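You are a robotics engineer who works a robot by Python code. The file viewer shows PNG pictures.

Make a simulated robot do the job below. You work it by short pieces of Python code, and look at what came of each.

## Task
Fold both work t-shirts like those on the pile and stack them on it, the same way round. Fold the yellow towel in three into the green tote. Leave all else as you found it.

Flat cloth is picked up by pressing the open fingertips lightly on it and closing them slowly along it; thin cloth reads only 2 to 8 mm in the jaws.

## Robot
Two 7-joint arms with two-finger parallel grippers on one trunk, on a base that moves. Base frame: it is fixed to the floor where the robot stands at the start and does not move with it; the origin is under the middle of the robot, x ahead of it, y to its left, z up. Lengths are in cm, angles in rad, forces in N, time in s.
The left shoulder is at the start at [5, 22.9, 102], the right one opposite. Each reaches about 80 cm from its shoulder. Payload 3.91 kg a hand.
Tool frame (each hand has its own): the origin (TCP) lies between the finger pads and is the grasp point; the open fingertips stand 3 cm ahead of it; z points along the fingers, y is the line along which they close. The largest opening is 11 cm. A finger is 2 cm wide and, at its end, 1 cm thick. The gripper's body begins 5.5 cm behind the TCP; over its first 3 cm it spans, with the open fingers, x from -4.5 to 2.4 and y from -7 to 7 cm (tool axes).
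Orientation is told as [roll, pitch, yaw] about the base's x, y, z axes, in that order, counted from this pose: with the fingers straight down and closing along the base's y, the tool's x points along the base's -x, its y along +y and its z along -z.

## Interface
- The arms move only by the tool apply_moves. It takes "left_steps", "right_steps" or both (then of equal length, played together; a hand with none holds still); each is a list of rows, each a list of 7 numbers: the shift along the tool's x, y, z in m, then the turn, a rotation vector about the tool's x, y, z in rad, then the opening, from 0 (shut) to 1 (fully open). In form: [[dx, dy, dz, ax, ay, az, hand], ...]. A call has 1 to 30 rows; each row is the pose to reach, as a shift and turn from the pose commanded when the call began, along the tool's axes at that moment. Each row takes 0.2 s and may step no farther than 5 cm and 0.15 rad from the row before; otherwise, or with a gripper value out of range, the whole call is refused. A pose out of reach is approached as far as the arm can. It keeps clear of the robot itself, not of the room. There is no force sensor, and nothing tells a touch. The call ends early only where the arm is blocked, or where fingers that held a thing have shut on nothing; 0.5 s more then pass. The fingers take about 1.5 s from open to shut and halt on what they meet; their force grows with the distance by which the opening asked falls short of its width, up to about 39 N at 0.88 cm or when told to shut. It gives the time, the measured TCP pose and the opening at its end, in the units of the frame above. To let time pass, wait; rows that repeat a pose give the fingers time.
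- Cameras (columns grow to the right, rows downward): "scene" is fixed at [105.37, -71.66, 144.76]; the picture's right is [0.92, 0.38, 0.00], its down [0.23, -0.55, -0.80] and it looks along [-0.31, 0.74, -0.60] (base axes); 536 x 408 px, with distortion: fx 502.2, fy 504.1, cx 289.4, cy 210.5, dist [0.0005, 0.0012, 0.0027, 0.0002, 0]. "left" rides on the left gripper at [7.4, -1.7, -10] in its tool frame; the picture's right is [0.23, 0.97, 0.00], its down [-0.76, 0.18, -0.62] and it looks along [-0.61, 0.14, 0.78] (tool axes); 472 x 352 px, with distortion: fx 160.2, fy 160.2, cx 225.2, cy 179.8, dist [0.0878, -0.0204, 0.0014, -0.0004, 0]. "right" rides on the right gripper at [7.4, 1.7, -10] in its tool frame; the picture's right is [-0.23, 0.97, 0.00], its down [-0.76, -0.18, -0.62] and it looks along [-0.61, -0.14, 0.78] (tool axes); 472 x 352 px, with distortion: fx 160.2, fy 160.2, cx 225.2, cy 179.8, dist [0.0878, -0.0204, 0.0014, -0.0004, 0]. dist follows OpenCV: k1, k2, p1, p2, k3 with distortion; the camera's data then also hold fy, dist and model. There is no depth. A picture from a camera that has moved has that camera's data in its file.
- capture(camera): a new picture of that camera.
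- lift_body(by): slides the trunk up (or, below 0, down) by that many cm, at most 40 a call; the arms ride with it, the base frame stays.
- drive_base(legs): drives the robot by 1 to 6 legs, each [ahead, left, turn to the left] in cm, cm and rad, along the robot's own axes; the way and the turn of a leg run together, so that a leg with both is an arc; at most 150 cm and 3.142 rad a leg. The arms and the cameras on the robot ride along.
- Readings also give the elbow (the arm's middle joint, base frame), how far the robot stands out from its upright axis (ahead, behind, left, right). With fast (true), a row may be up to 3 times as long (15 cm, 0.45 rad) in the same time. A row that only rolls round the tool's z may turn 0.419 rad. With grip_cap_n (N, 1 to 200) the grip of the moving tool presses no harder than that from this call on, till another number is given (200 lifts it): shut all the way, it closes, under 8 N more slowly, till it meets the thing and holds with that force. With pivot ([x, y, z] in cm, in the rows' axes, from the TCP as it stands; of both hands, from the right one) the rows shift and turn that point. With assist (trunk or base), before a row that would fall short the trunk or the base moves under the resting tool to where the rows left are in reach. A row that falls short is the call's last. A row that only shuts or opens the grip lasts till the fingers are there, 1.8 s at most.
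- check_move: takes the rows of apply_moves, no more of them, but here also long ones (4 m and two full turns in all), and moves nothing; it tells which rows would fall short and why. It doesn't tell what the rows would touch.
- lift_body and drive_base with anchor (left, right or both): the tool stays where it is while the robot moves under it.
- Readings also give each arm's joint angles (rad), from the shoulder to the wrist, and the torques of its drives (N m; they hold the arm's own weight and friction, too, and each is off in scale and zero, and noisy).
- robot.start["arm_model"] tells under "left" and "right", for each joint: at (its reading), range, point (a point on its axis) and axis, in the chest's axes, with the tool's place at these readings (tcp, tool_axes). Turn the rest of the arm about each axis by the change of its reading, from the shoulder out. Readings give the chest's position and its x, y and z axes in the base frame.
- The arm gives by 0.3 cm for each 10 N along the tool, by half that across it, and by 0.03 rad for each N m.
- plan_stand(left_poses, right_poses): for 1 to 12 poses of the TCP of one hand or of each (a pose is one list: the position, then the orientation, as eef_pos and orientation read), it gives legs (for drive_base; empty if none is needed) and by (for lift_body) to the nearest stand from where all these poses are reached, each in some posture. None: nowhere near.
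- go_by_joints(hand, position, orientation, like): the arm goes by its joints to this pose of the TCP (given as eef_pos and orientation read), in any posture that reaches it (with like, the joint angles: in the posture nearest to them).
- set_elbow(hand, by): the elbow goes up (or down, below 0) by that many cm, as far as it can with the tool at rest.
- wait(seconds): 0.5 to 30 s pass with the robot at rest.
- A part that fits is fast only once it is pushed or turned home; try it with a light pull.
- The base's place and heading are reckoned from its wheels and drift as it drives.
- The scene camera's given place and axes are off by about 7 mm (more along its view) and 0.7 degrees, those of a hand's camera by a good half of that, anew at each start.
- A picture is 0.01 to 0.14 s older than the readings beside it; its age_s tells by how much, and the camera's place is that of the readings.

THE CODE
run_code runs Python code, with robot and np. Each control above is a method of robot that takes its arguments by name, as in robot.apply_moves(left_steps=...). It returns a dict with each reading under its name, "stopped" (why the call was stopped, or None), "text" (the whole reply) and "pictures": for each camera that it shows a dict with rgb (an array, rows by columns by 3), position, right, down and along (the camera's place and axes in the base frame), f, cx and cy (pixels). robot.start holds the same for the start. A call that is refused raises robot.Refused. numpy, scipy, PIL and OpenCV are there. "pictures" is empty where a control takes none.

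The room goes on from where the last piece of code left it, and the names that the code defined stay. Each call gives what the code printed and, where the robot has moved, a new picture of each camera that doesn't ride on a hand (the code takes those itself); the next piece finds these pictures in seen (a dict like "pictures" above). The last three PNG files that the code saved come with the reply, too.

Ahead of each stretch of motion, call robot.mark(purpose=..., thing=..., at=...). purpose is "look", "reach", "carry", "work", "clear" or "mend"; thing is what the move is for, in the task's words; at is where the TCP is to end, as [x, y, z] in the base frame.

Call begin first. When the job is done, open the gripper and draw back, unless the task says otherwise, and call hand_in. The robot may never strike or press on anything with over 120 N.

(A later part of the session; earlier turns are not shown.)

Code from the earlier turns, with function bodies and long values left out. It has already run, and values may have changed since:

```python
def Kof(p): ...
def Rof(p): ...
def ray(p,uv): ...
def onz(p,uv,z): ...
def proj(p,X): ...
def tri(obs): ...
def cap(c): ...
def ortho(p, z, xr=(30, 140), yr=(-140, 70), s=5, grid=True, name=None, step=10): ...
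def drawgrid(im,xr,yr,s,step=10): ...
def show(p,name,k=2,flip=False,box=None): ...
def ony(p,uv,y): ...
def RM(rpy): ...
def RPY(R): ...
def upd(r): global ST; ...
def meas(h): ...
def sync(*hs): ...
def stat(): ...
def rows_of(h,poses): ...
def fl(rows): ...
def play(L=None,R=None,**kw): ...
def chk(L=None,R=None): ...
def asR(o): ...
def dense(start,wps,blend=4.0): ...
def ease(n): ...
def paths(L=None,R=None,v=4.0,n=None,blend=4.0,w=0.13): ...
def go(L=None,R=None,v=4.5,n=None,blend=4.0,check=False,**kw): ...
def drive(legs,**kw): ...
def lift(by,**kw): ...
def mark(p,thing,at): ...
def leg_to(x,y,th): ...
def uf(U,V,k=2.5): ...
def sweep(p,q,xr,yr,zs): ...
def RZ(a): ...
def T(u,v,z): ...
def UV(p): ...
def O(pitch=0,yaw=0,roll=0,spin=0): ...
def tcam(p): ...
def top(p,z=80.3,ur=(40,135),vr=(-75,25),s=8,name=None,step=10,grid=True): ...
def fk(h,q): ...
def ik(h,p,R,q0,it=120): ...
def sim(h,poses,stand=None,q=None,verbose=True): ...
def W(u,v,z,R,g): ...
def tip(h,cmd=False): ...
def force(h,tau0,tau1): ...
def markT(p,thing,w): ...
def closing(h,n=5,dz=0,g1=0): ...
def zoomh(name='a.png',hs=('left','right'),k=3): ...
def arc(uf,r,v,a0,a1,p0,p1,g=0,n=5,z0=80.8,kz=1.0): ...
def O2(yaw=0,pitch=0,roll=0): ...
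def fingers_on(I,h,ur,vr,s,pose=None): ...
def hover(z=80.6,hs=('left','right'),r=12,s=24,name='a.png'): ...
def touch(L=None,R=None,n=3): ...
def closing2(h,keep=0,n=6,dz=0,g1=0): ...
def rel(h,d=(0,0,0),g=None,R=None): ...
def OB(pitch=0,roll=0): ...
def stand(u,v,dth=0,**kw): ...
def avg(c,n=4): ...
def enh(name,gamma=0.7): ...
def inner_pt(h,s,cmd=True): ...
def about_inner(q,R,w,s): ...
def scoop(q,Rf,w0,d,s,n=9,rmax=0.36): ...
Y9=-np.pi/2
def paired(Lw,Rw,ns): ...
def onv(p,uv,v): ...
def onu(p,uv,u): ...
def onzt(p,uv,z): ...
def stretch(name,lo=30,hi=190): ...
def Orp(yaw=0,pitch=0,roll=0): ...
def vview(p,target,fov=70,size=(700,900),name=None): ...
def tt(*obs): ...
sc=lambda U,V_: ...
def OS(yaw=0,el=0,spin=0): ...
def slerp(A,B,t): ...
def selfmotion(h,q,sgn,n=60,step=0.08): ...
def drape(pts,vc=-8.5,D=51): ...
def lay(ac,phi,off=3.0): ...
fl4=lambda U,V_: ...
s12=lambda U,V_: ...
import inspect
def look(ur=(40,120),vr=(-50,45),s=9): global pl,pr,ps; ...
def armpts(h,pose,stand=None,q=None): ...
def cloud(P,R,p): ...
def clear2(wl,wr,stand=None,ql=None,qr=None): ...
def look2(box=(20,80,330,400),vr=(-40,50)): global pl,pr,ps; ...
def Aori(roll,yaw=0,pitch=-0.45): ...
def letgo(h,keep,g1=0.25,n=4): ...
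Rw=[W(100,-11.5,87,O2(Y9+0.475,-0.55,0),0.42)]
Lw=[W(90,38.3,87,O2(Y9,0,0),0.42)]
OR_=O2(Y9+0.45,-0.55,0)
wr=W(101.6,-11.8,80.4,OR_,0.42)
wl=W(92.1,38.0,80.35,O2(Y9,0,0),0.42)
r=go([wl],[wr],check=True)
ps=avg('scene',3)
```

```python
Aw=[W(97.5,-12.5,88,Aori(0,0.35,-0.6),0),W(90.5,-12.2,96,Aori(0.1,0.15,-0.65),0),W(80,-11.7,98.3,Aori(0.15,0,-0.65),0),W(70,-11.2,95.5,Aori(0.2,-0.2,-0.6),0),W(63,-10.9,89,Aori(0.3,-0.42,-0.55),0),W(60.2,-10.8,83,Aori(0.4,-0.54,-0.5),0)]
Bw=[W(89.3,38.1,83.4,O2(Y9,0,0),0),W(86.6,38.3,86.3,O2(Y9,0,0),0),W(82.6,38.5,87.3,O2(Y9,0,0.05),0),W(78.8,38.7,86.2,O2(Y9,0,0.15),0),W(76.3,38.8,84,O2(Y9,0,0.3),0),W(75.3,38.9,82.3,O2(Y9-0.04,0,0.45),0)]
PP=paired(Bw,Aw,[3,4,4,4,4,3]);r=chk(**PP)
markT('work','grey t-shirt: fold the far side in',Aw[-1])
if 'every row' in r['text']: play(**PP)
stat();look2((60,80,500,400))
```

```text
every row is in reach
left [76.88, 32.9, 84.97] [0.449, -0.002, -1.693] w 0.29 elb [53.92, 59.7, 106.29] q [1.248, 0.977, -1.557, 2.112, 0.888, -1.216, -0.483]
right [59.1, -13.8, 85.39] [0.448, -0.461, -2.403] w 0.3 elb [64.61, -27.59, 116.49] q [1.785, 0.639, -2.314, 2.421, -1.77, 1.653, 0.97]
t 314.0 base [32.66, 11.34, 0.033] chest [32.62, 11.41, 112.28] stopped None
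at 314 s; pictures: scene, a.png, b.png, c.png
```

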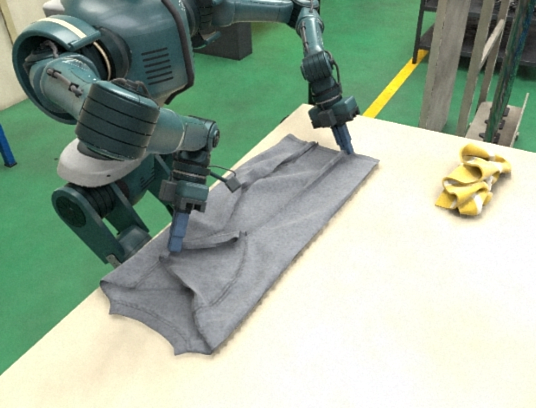

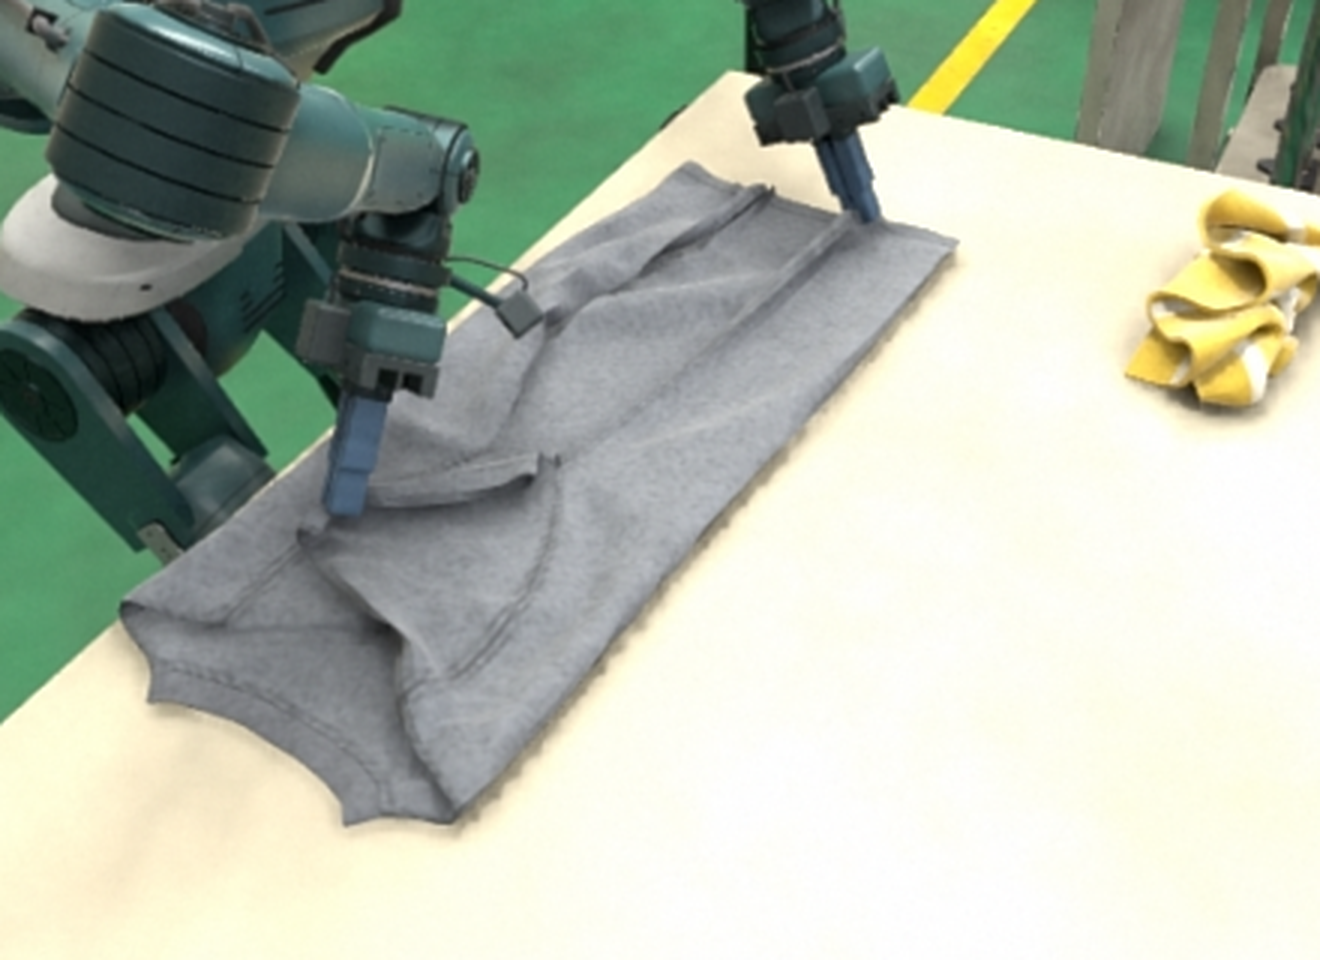

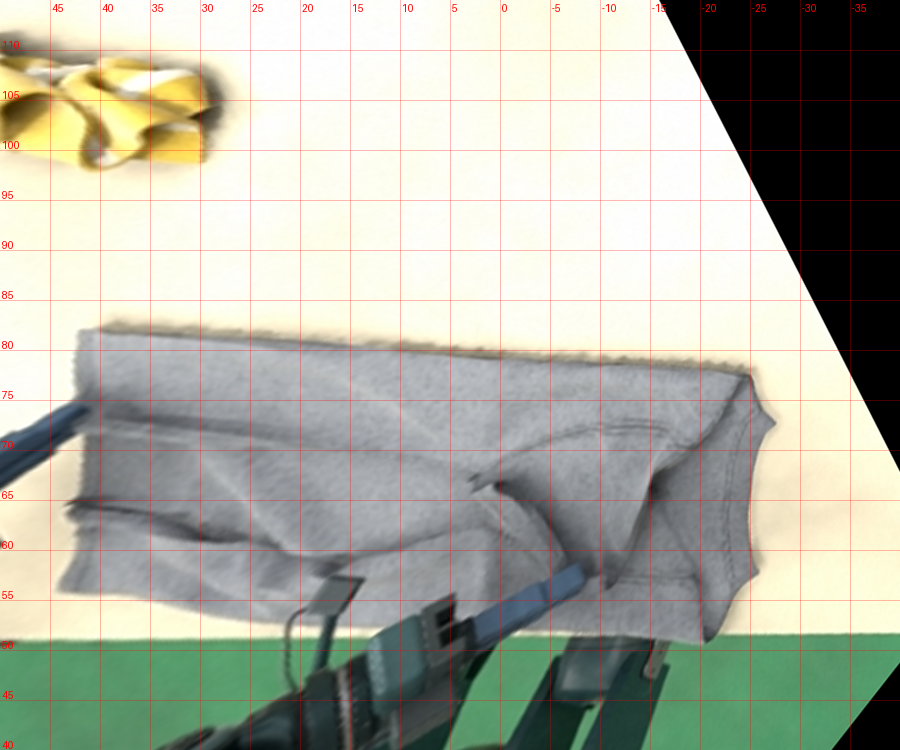

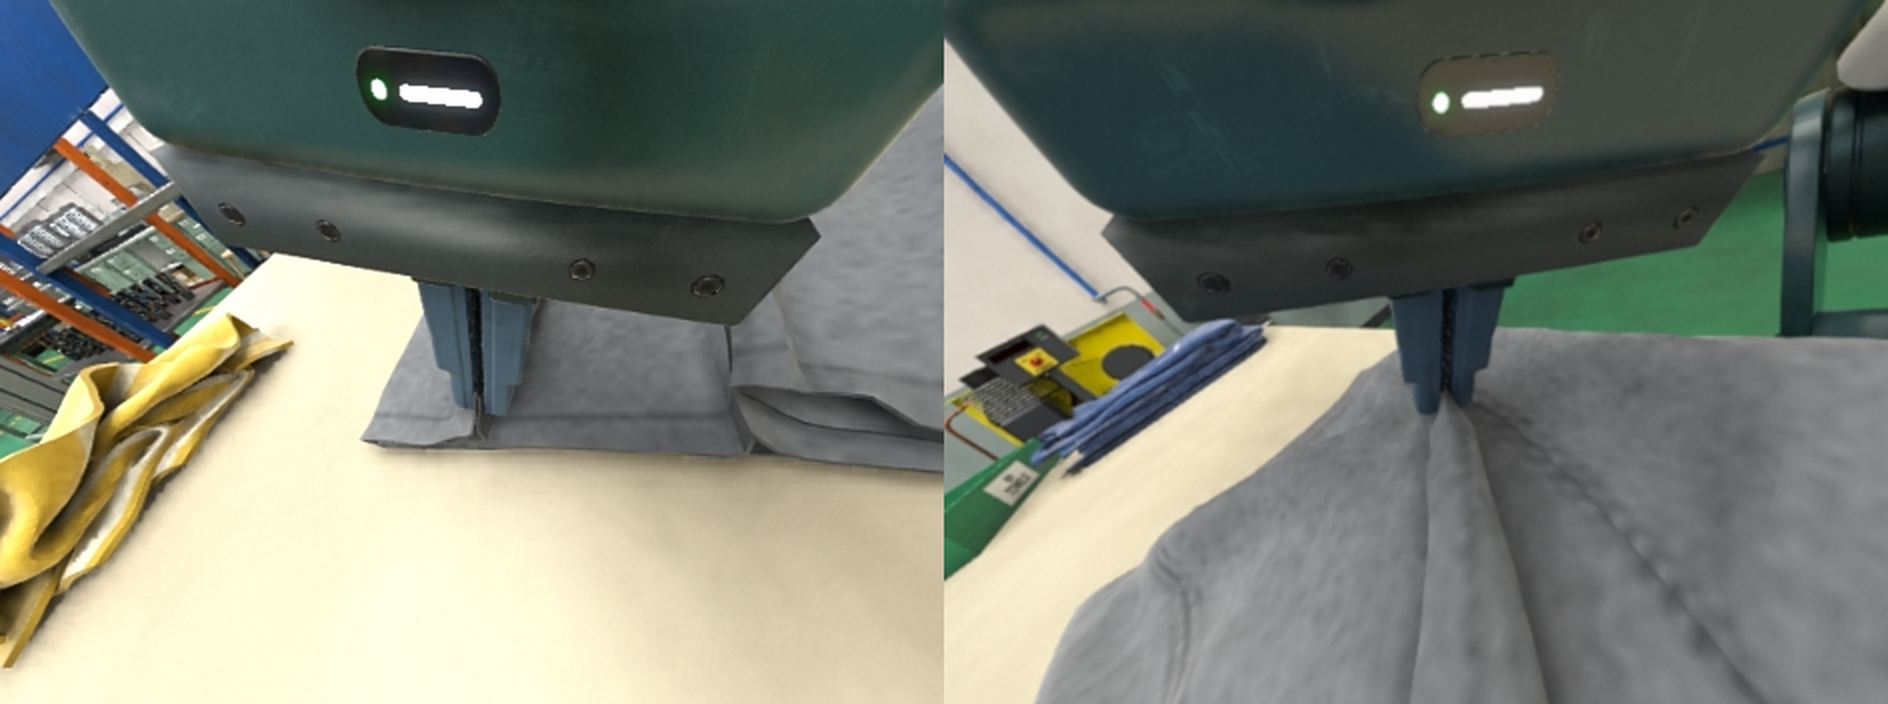

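```python
go([rel('left',(0,0,-0.2))],[rel('right',(0,0.9,-0.3))],n=2)
mark('clear','grey t-shirt: far flap',T(57,-8,90))
play(L=letgo('left',+1,0.2),R=letgo('right',+1,0.2))
Lw=[rel('left',(-2.5,0,0.2),0.2),rel('left',(-4,0,8),0.3,O2(Y9,0,0.2))];Rw=[rel('right',(-2.0,1.2,0.2),0.2),rel('right',(0,2.5,9),0.3,Aori(0.1,-0.54,-0.5))]
r=go(Lw,Rw,check=True)
if 'every row' in r['text']: go(Lw,Rw,v=3,blend=2)
stat();look2((60,80,500,400))
```

```text
every row is in reach
left [71.81, 33.28, 92.41] [0.195, 0.0, -1.653] w 3.4 elb [54.09, 60.2, 110.1] q [1.44, 1.0, -1.468, 2.194, 1.339, -1.511, -0.499]
right [58.58, -9.82, 93.75] [0.112, -0.492, -2.243] w 3.36 elb [62.0, -29.9, 120.2] q [1.941, 0.738, -2.03, 2.396, -1.299, 1.684, 0.674]
t 318.1 base [32.66, 11.34, 0.033] chest [32.62, 11.41, 112.29] stopped None
at 318 s; pictures: scene, a.png, b.png, c.png
```

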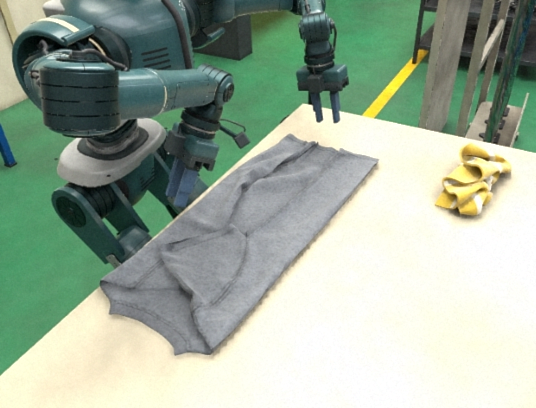

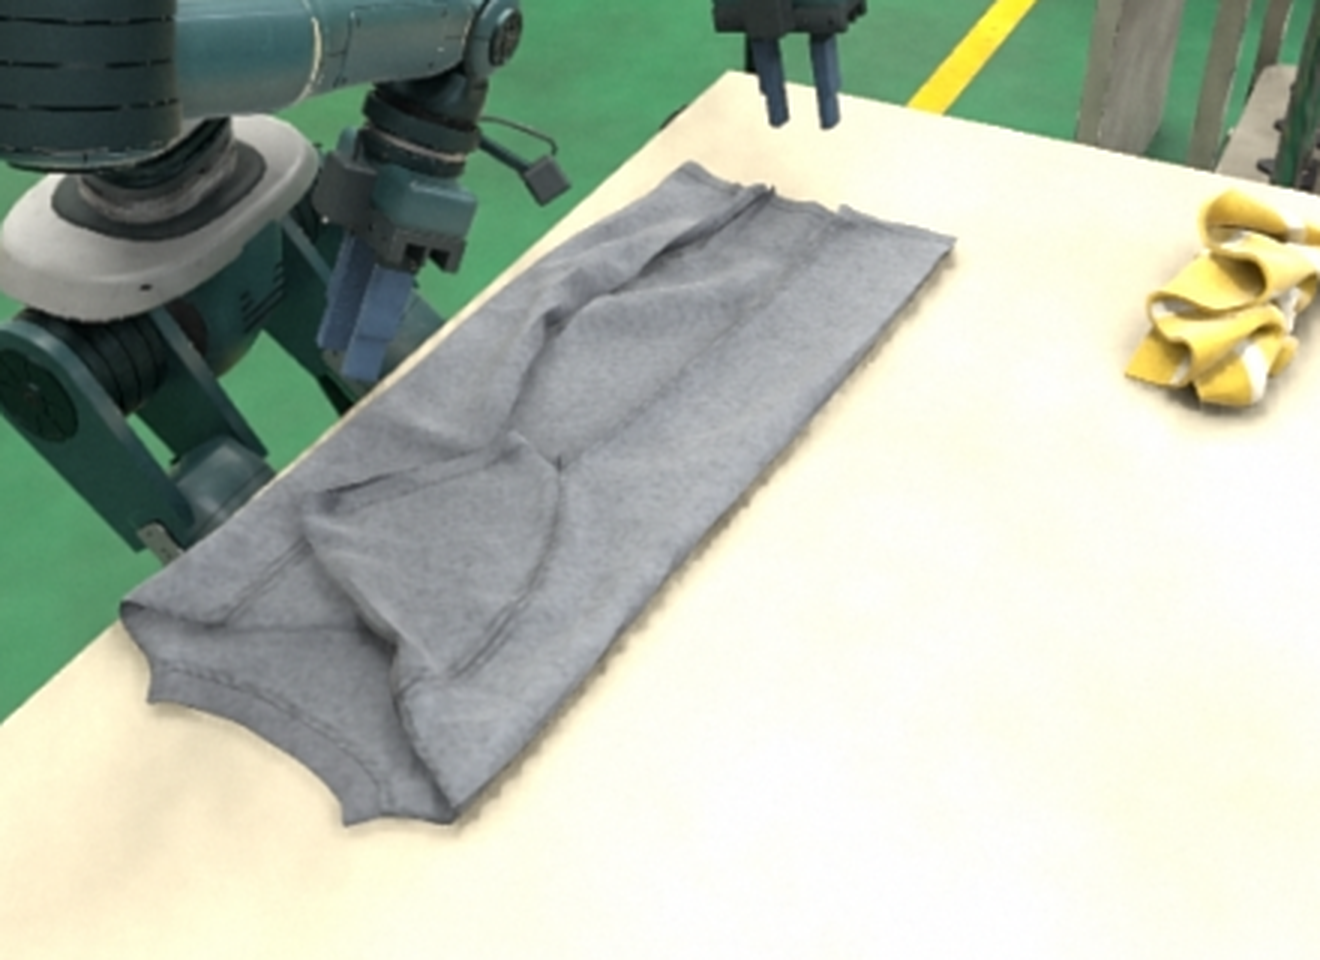

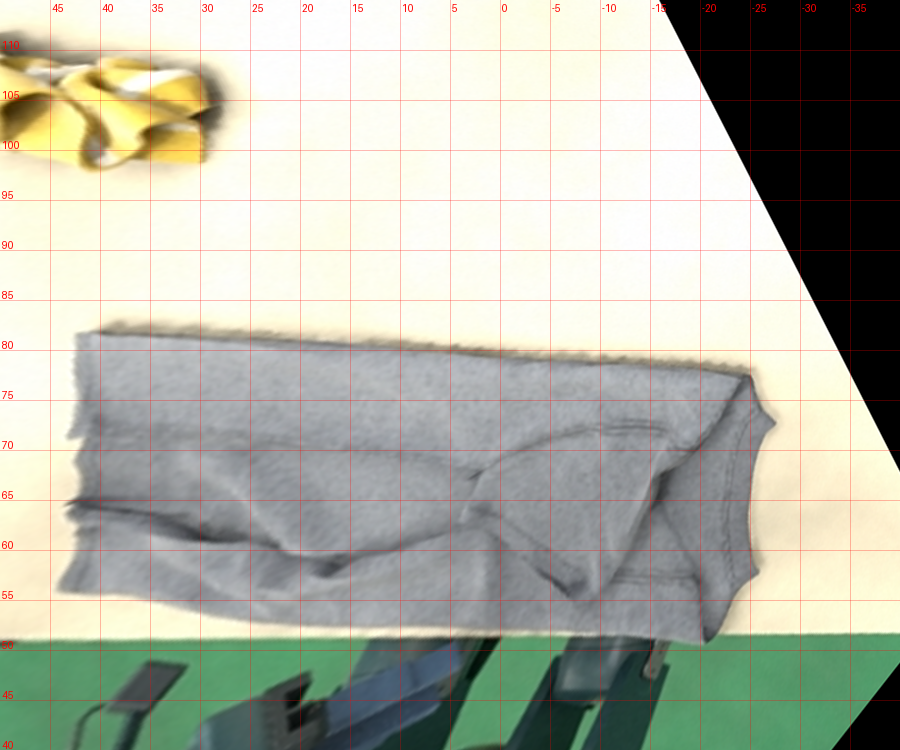

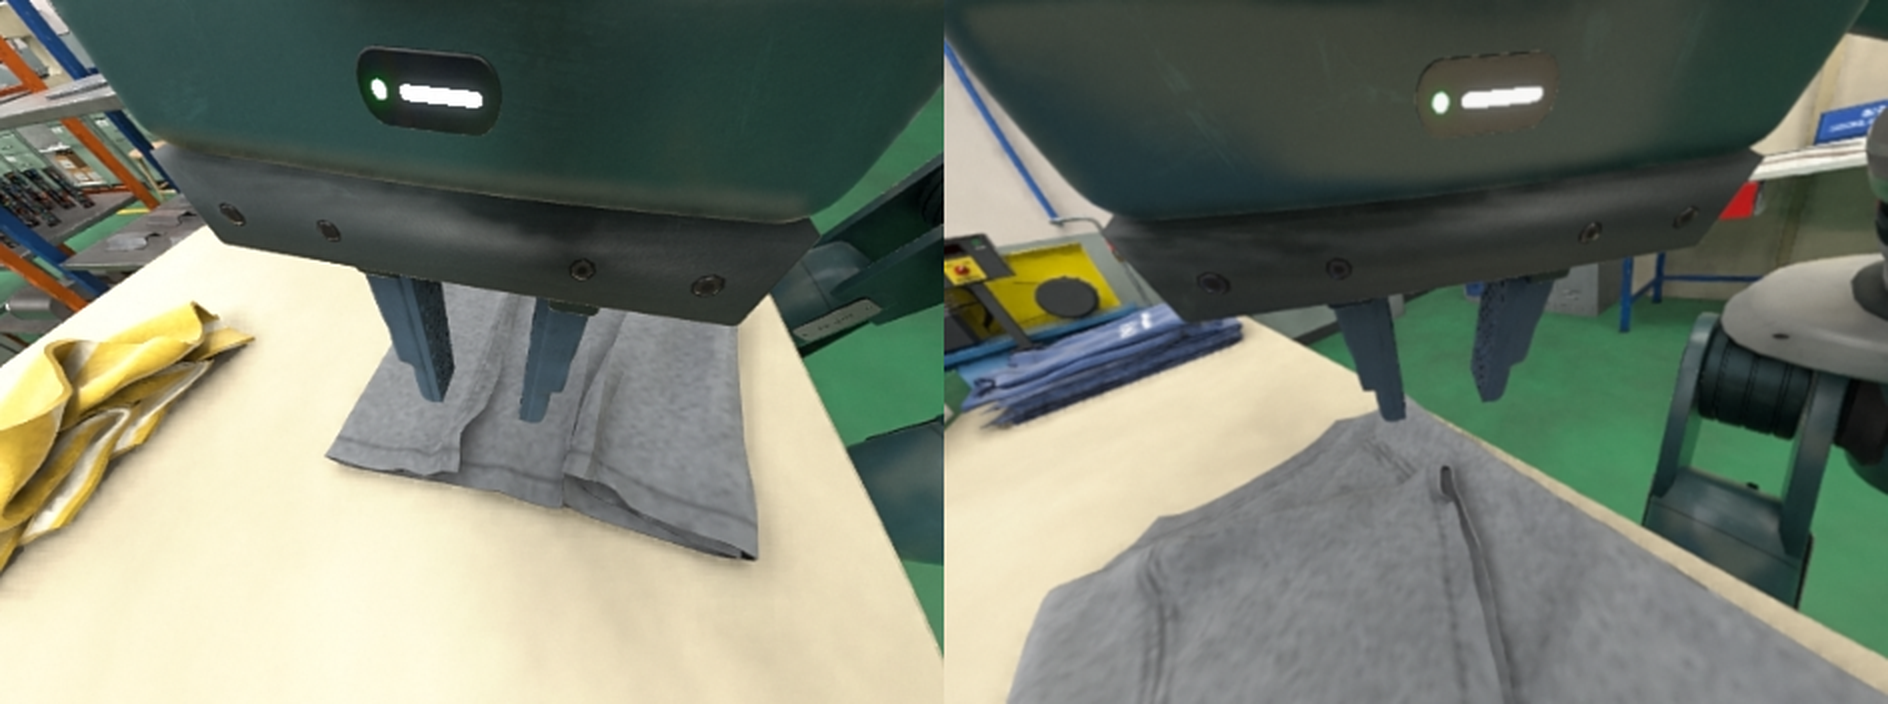

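```python
import linecache
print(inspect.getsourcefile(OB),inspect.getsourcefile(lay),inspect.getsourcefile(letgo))
ks=[k for k in linecache.cache if k.startswith(inspect.getsourcefile(OB)[:4])]
print(len(ks),ks[:3],ks[-3:])
```

```text
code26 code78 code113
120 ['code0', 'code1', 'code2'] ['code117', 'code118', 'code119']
at 318 s; pictures: none, as the robot has not moved
```

```python
RL=O2(-0.05,0.1,0);RR=O2(-0.05,-0.2,0)
Lw=[W(60,41,85,RL,0.45)];Rw=[W(70,25,90,O2(-0.9,-0.3,0),0.4),W(79.8,40.2,85,RR,0.45)]
markT('reach','grey t-shirt: hem',Rw[-1])
stand(28.5,27.5);stat()
PP=paths(Lw,Rw,4.5);r=chk(**PP)
for i in range(0,len(PP['L']),4): clear2(PP['L'][i],PP['R'][i])
clear2(Lw[-1],Rw[-1])
if 'every row' in r['text']:
    play(**PP);stat();print(tip('left'),tip('right'))
    P=hover(80.8,r=11,s=30)
```

```text
left [72.04, 42.21, 92.39] [0.196, 0.0, -1.768] w 3.4 elb [57.51, 71.01, 110.09] q [1.44, 1.0, -1.468, 2.194, 1.337, -1.511, -0.499]
right [53.95, 0.92, 93.72] [0.114, -0.492, -2.358] w 3.36 elb [55.09, -19.4, 120.2] q [1.939, 0.737, -2.03, 2.396, -1.3, 1.684, 0.674]
t 320.0 base [30.48, 25.16, -0.078] chest [30.61, 24.97, 112.31] stopped None
every row is in reach
err 0.0 0.0 clear 23.2 Lq [ 1.44  0.99 -1.47  2.2   1.34 -1.52 -0.44] Lelb [ 51.9  75.2 110. ] Rq [ 1.93  0.7  -2.01  2.37 -1.31  1.68  0.63] Relb [ 57.3 -14.  120.3]
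err 0.0 0.0 clear 15.6 Lq [ 1.42  0.94 -1.47  2.21  1.34 -1.58 -0.12] Lelb [ 53.1  74.2 109.5] Rq [ 1.88  0.5  -1.94  2.23 -1.37  1.68  0.34] Relb [ 60.5  -8.8 120.2]
err 0.0 0.0 clear 5.4 Lq [ 1.39  0.87 -1.47  2.22  1.36 -1.63  0.31] Lelb [ 54.5  72.8 108.7] Rq [ 1.83  0.31 -1.87  2.01 -1.49  1.64 -0.14] Relb [ 62.8  -3.1 119.5]
err 0.0 0.0 clear -1.1 Lq [ 1.35  0.81 -1.47  2.21  1.4  -1.67  0.76] Lelb [ 55.6  71.5 107.5] Rq [ 1.77  0.14 -1.83  1.73 -1.61  1.53 -0.75] Relb [ 64.    2.1 117.8]
err 0.0 0.0 clear -2.4 Lq [ 1.3   0.78 -1.46  2.21  1.43 -1.66  1.15] Lelb [ 56.1  70.7 106.4] Rq [ 1.66 -0.06 -1.82  1.35 -1.65  1.4  -1.35] Relb [ 64.3   8.3 114.7]
err 0.0 0.0 clear 0.6 Lq [ 1.27  0.76 -1.45  2.22  1.45 -1.65  1.39] Lelb [ 56.2  70.3 105.6] Rq [ 1.58 -0.23 -1.8   1.   -1.63  1.32 -1.83] Relb [ 63.3  13.5 112.1]
err 0.0 0.0 clear 0.6 Lq [ 1.27  0.76 -1.45  2.22  1.45 -1.65  1.39] Lelb [ 56.2  70.3 105.6] Rq [ 1.58 -0.23 -1.8   1.   -1.63  1.32 -1.83] Relb [ 63.3  13.5 112.1]
left [63.39, 36.05, 87.98] [0.0, 0.1, -0.129] w 4.9 elb [61.59, 65.6, 105.41] q [1.267, 0.763, -1.442, 2.222, 1.445, -1.655, 1.393]
right [82.16, 33.81, 87.93] [0.001, -0.197, -0.129] w 4.86 elb [64.2, 8.29, 111.9] q [1.576, -0.227, -1.798, 0.998, -1.634, 1.325, -1.836]
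t 324.7 base [30.47, 25.19, -0.078] chest [30.6, 25.01, 112.22] stopped None
[60.01 41.02 84.99] [79.78 40.24 84.99]
at 325 s; pictures: scene, a.png
```

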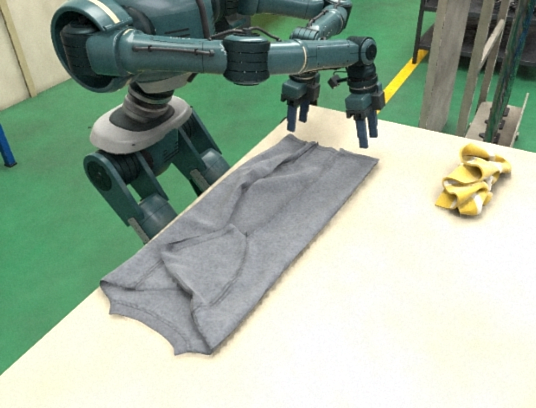

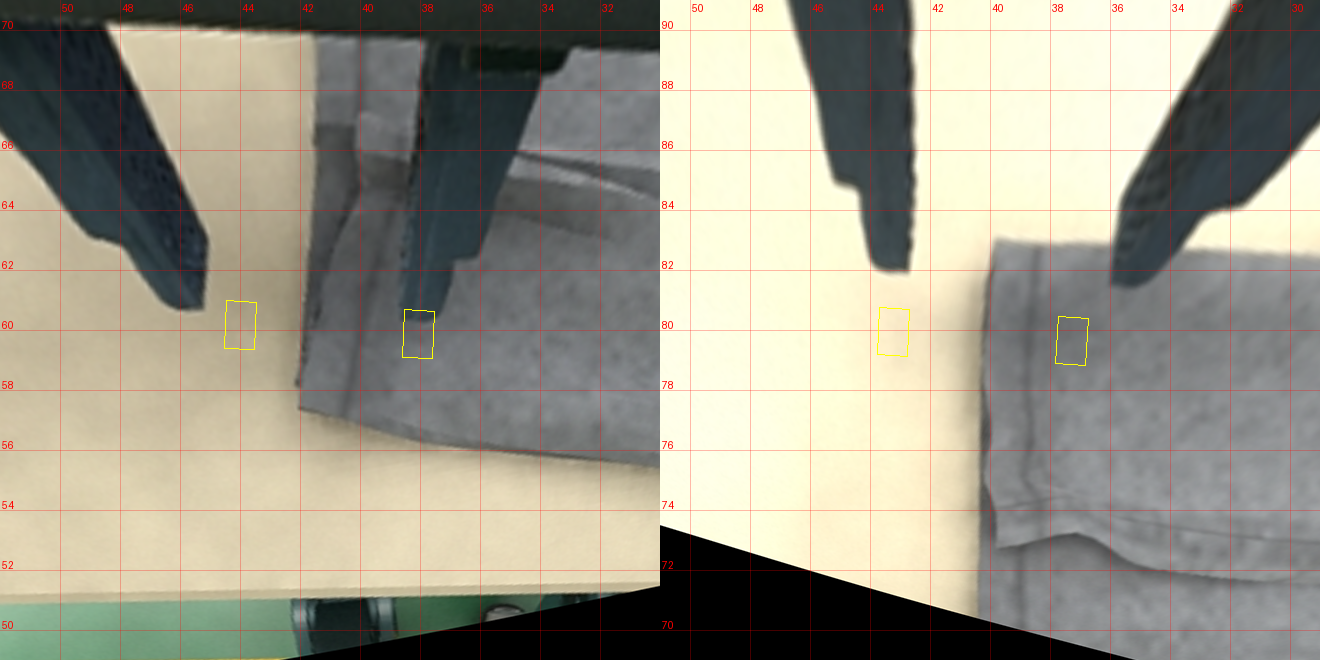

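```python
RL=O2(-0.06,0.1,-0.05);RR=O2(-0.04,-0.2,-0.05)
wl=W(59.8,40.95,80.5,RL,0.45);wr=W(80,39.35,80.2,RR,0.45)
markT('reach','grey t-shirt: hem',wr)
go([W(59.8,40.95,82,RL,0.45)],[W(80,39.35,81.7,RR,0.45)],n=2)
touch(wl,wr,n=3)
```

```text
left cmd [59.8  40.95 80.5 ] meas [59.84 41.02 80.58] F [ 1.2 -1.6  2.6]
right cmd [80.   39.35 80.2 ] meas [80.   39.35 80.37] F [-0.8 -1.8  7. ]
at 327 s; pictures: scene
```

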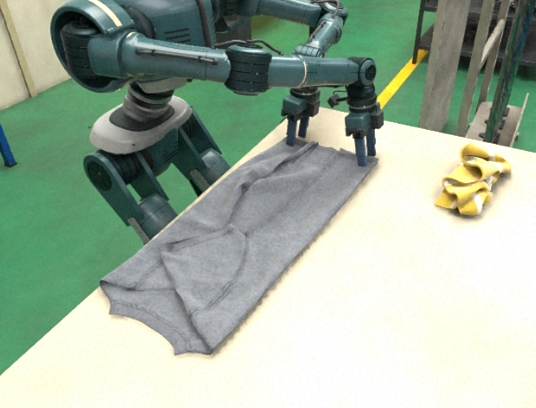

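```python
play(L=closing2('left',-1,n=7,dz=-0.35),R=closing2('right',-1,n=7,dz=-0.15))
stat();print(tip('left'),tip('right'))
P=zoomh(k=4);enh('a.png')
```

```text
left [62.91, 33.89, 83.64] [-0.054, 0.091, -0.141] w 0.78 elb [61.59, 64.49, 103.0] q [1.182, 0.717, -1.506, 2.176, 1.321, -1.541, 1.386]
right [82.03, 30.86, 83.41] [-0.044, -0.203, -0.115] w 0.86 elb [64.4, 6.7, 110.0] q [1.517, -0.175, -1.869, 1.042, -1.682, 1.278, -1.829]
t 328.5 base [30.47, 25.19, -0.078] chest [30.51, 25.05, 112.24] stopped None
[59.72 38.66 80.66] [79.9  37.16 80.47]
at 329 s; pictures: scene, a.png
```

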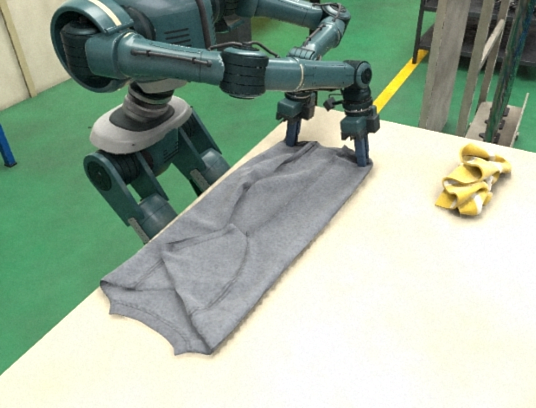

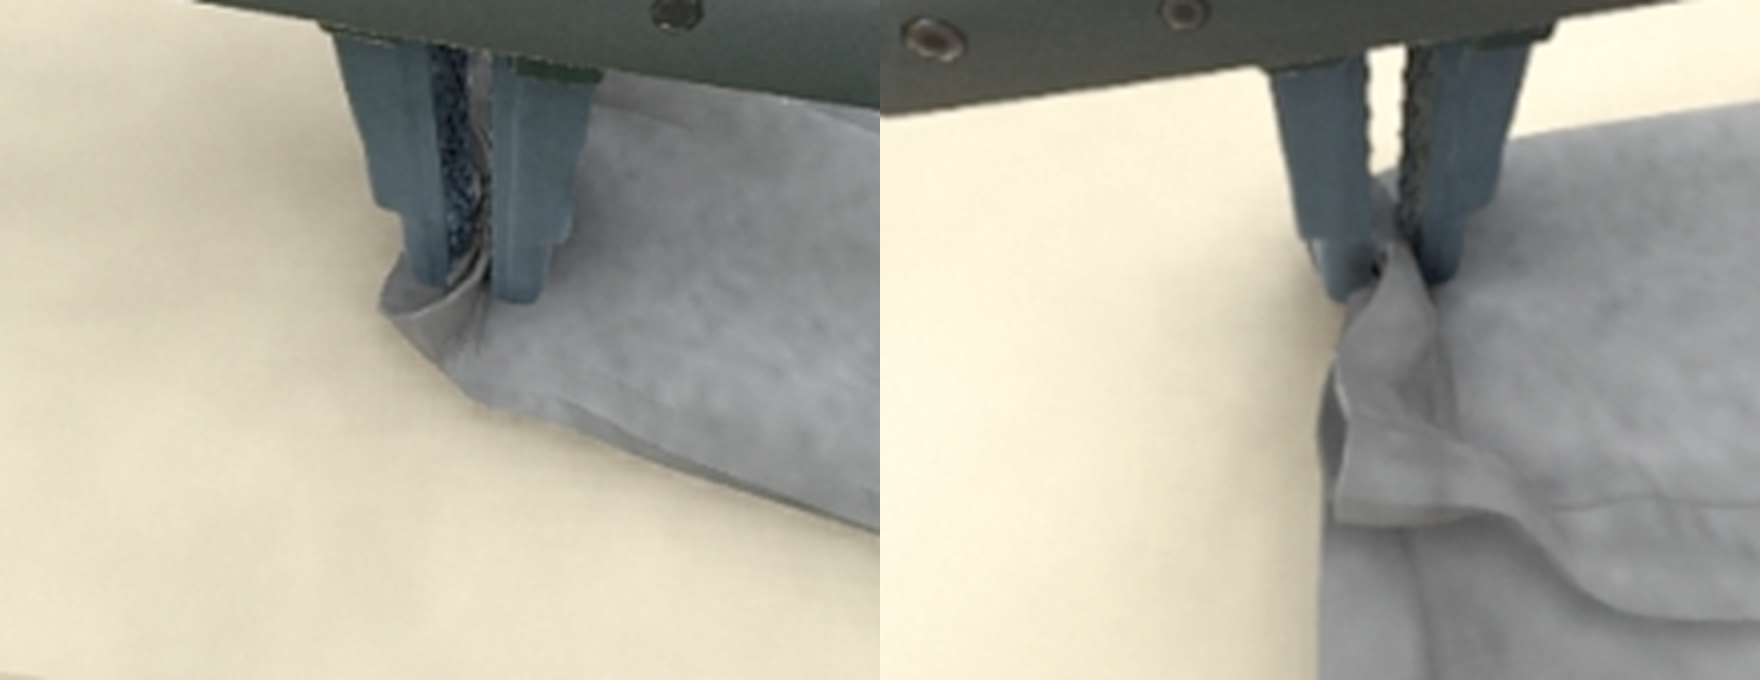

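```python
Lw=[W(59.6,37.3,89,O2(-0.06,0.1,-0.1),0),W(58.9,28.6,100,O2(-0.06,0.1,0.05),0)]
Rw=[W(79.8,35.8,88.6,O2(-0.06,-0.2,-0.1),0),W(79.1,26.9,99.6,O2(-0.06,-0.2,0.05),0)]
mark('work','grey t-shirt: fold hem to shoulders',T(75.4,-21,86))
r=go(L=Lw,R=Rw,check=True)
if 'every row' in r['text']:
    go(L=Lw,R=Rw,v=3.5);stat()
    ps=avg('scene',3);show(ps,'b.png',3,box=(60,0,450,380));P=zoomh(k=4);enh('a.png')
```

```text
every row is in reach
left [61.36, 23.68, 102.92] [0.047, 0.096, -0.133] w 0.32 elb [67.59, 52.01, 117.51] q [1.735, 0.286, -1.408, 1.97, 1.901, -1.737, 1.672]
right [80.41, 20.41, 102.57] [0.049, -0.201, -0.152] w 0.32 elb [62.6, -6.6, 120.21] q [1.84, 0.262, -1.646, 1.503, -1.492, 1.485, -1.834]
t 331.4 base [30.47, 25.19, -0.078] chest [30.58, 25.03, 112.26] stopped None
at 332 s; pictures: scene, b.png, a.png
```

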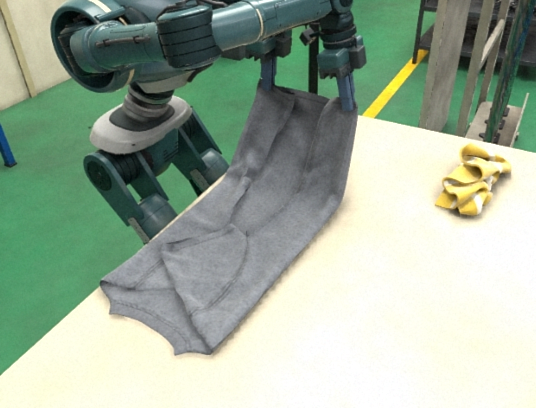

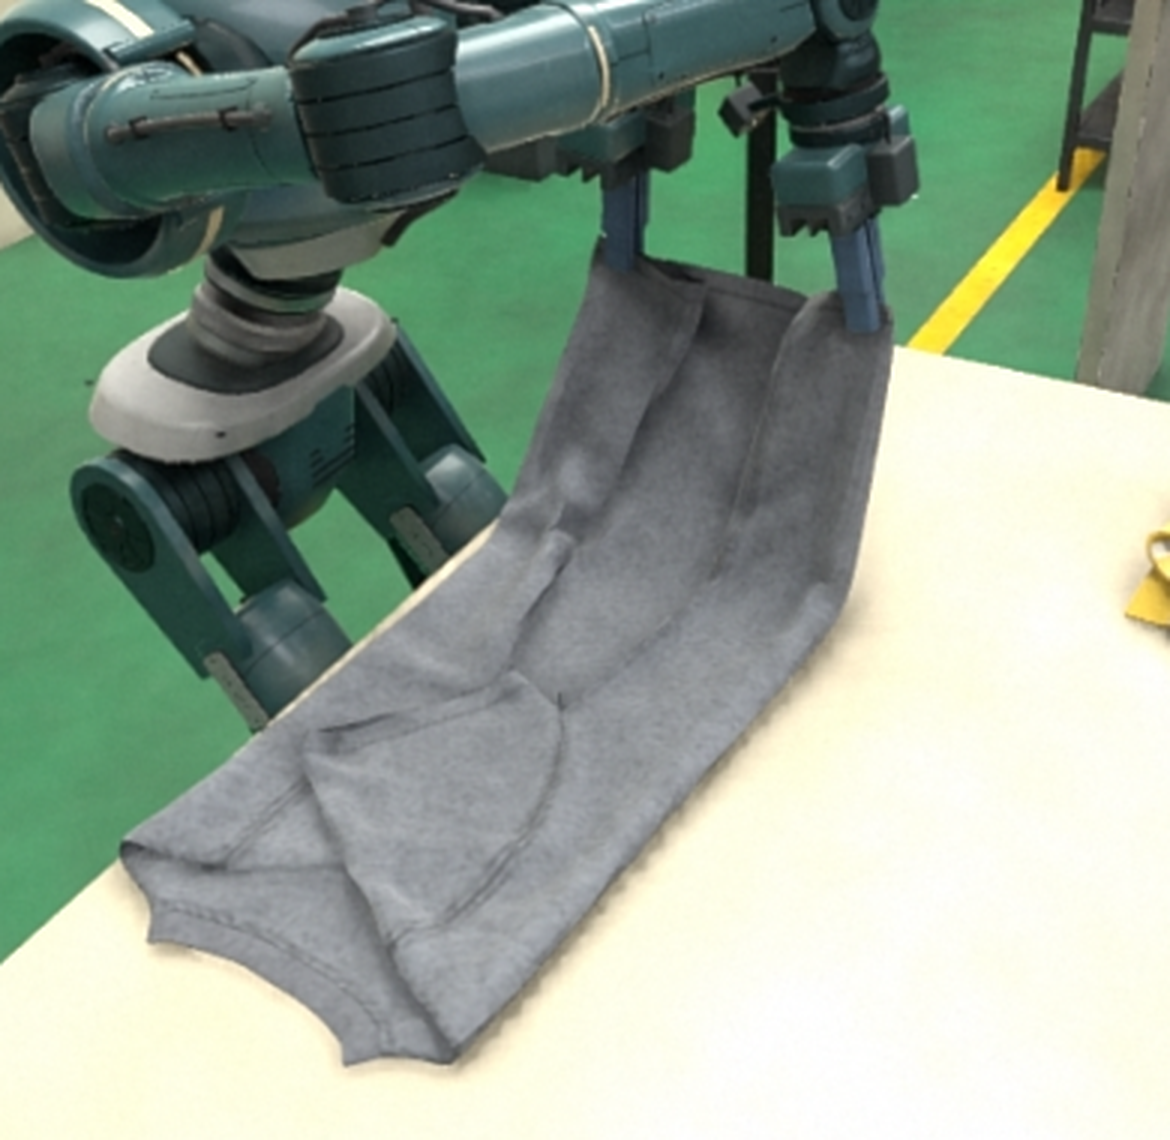

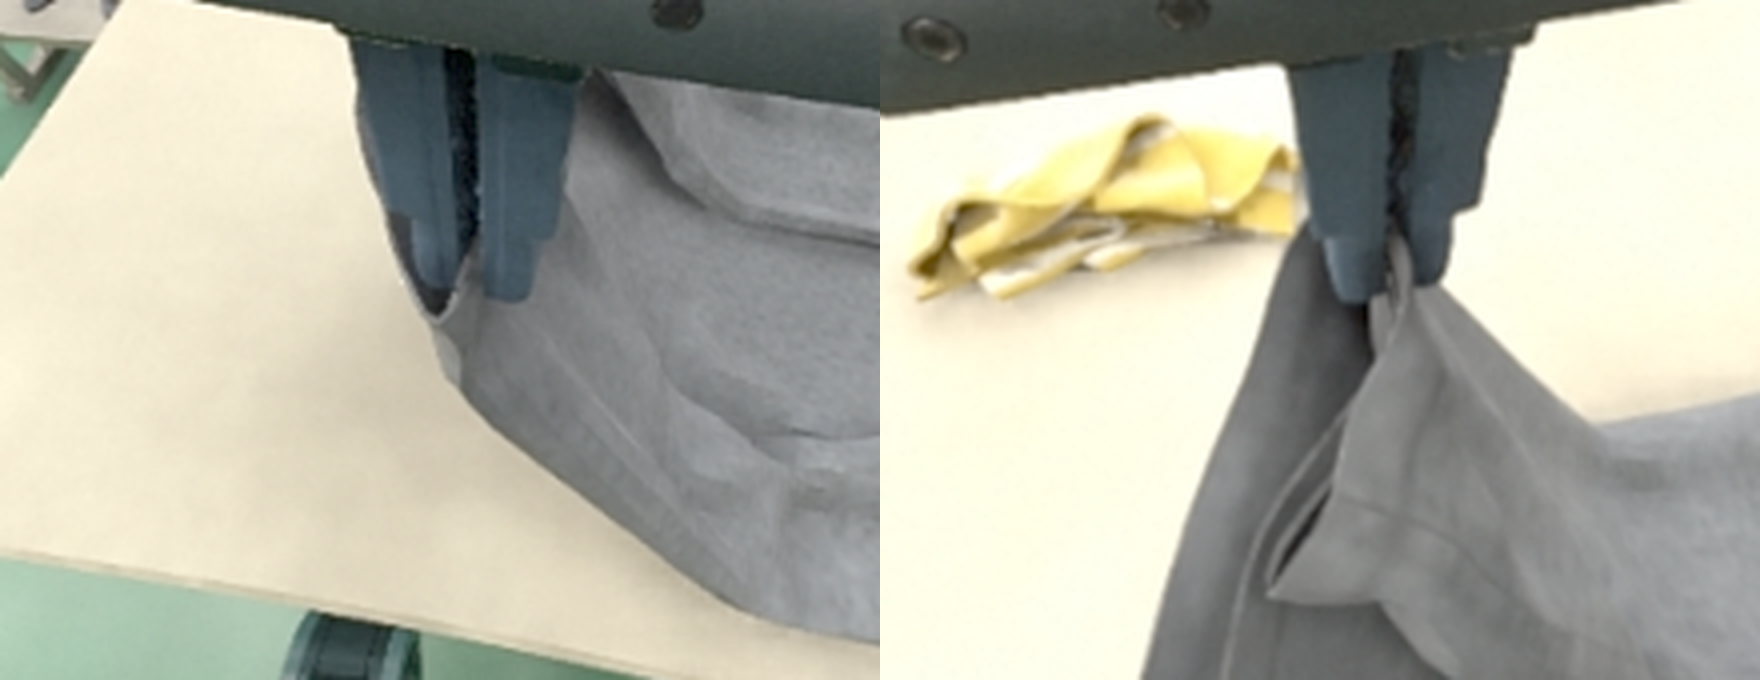

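```python
stand(26.3,-7.5);stat();print(tip('left'),tip('right'))
Lw=[W(55.9,-13.3,92.5,O2(-0.08,0.1,0.2),0),W(55.5,-17,86,O2(-0.08,0.05,0.35),0)]
Rw=[W(76.1,-15.4,92.1,O2(-0.08,-0.2,0.2),0),W(75.7,-19.3,85.6,O2(-0.08,-0.15,0.35),0)]
r=go(L=Lw,R=Rw,check=True)
if 'every row' in r['text']:
    go(L=Lw,R=Rw,v=3.5);stat()
    ps=avg('scene',3);show(ps,'b.png',4,box=(60,130,360,380));P=hover(81.3,r=14,s=25);enh('a.png');_=zoomh('c.png',k=4);enh('c.png')
```

```text
left [56.55, -10.46, 102.9] [0.047, 0.096, -0.127] w 0.32 elb [62.68, 17.8, 117.52] q [1.735, 0.286, -1.408, 1.97, 1.901, -1.737, 1.67]
right [75.61, -13.66, 102.55] [0.049, -0.201, -0.147] w 0.32 elb [57.9, -40.79, 120.2] q [1.84, 0.262, -1.646, 1.503, -1.492, 1.485, -1.834]
t 335.8 base [25.75, -9.08, -0.073] chest [25.77, -9.26, 112.26] stopped None
[56.92 -5.75 99.92] [77.07 -7.47 99.61]
every row is in reach
left [53.84, -22.4, 88.89] [0.349, 0.047, -0.14] w 0.32 elb [60.51, -0.12, 112.09] q [1.578, -0.305, -1.751, 1.492, 1.689, -1.728, 1.719]
right [73.33, -26.27, 88.38] [0.353, -0.14, -0.217] w 0.32 elb [50.49, -55.0, 110.58] q [1.511, 0.799, -1.691, 1.808, -1.628, 1.044, -2.014]
t 338.3 base [25.75, -9.1, -0.073] chest [25.76, -9.3, 112.25] stopped None
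at 338 s; pictures: scene, b.png, a.png, c.png
```

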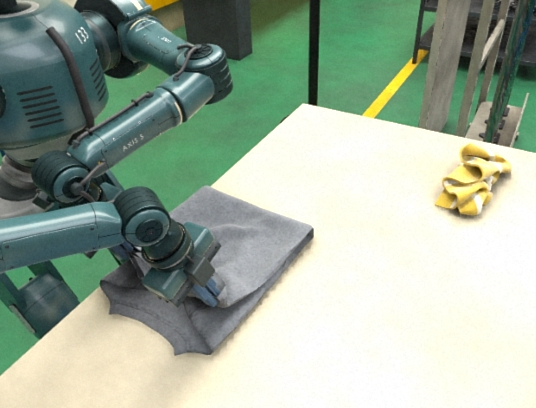

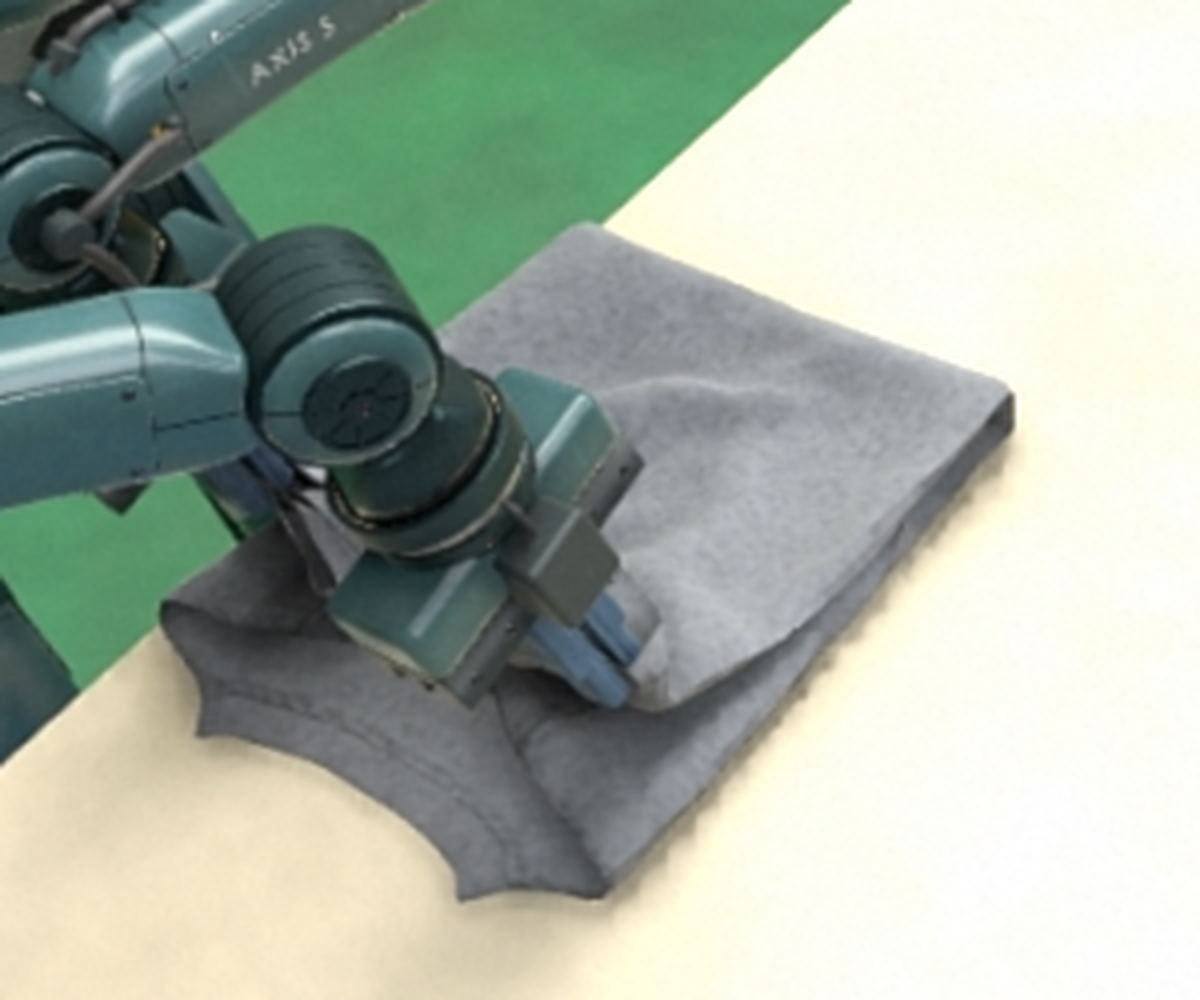

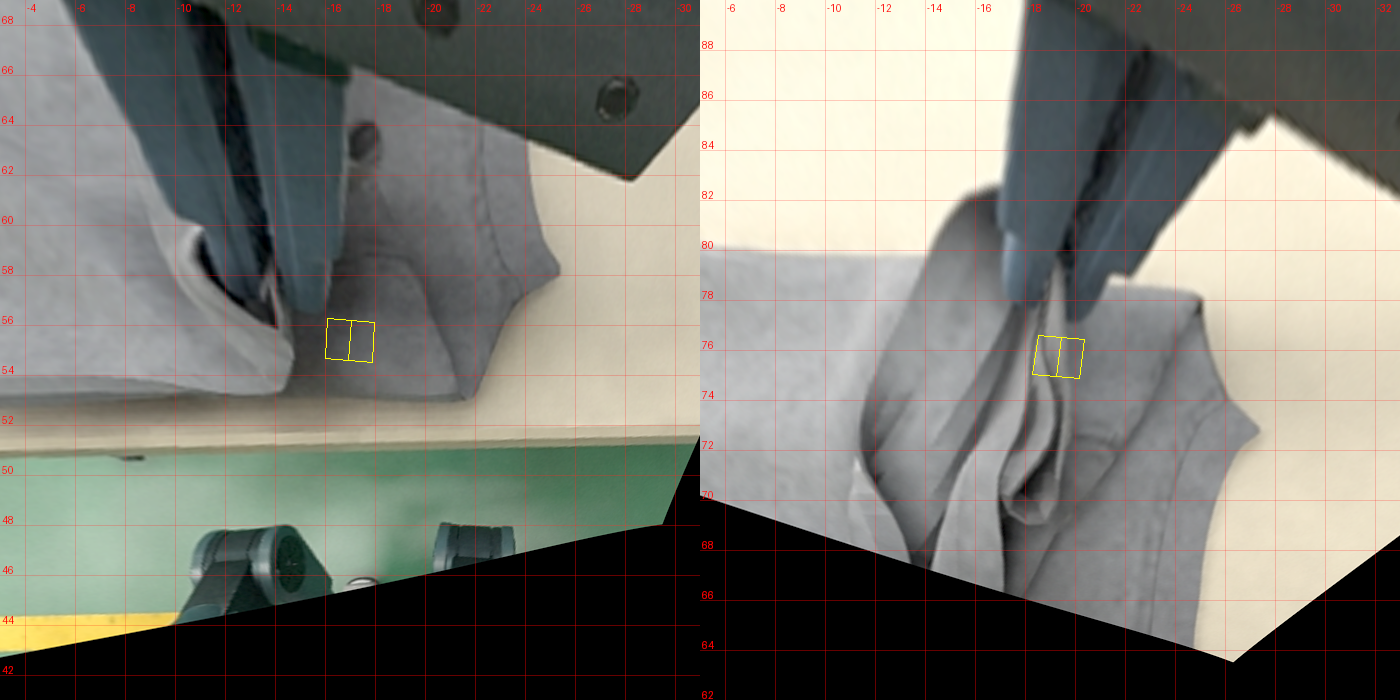

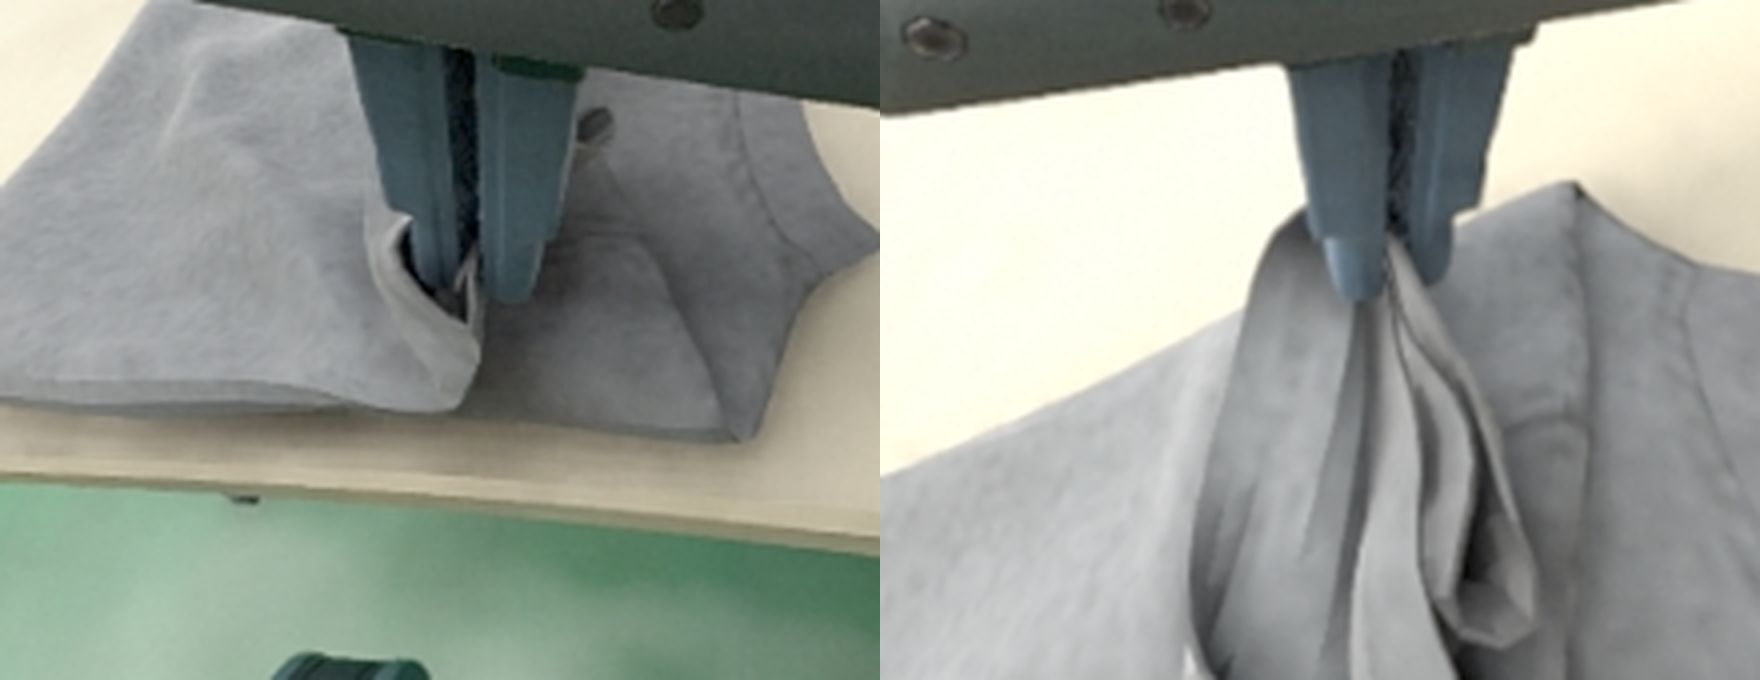

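```python
Lw=[W(55.9,-18.9,83.0,O2(-0.1,0.05,0.7),0)];Rw=[W(75.9,-21.6,82.6,O2(-0.1,-0.12,0.7),0)]
r=go(L=Lw,R=Rw,check=True);clear2(Lw[0],Rw[0])
if 'every row' in r['text']:
    go(L=Lw,R=Rw,v=2);stat()
    ps=avg('scene',3);show(ps,'b.png',4,box=(60,130,360,380));P=hover(81.5,r=14,s=25);enh('a.png');_=zoomh('c.png',k=4);enh('c.png')
```

```text
left hand would fall short: row 2, 3, 4 (row 2: joint 2, 6 at its end (1 is at the shoulder); short by 0.4 cm and 0.035 rad; no clear posture reaches the last pose from here; it does with the base 0.0 cm ahead and -10.0 to the left; it does with the tool turned by [-0.524, 0.07, 0.017] rad about the base axes; with assist the robot looks for a place from which the rows are in reach)
err 5.7 0.0 clear 2.9 Lq [ 1.37 -0.36 -1.75  1.35  1.5  -1.97  1.67] Lelb [ 59.    3.1 106.2] Rq [ 1.28  0.98 -1.59  1.73 -1.3   0.75 -2.47] Relb [ 49.9 -54.5 106.7]
at 338 s; pictures: scene
```

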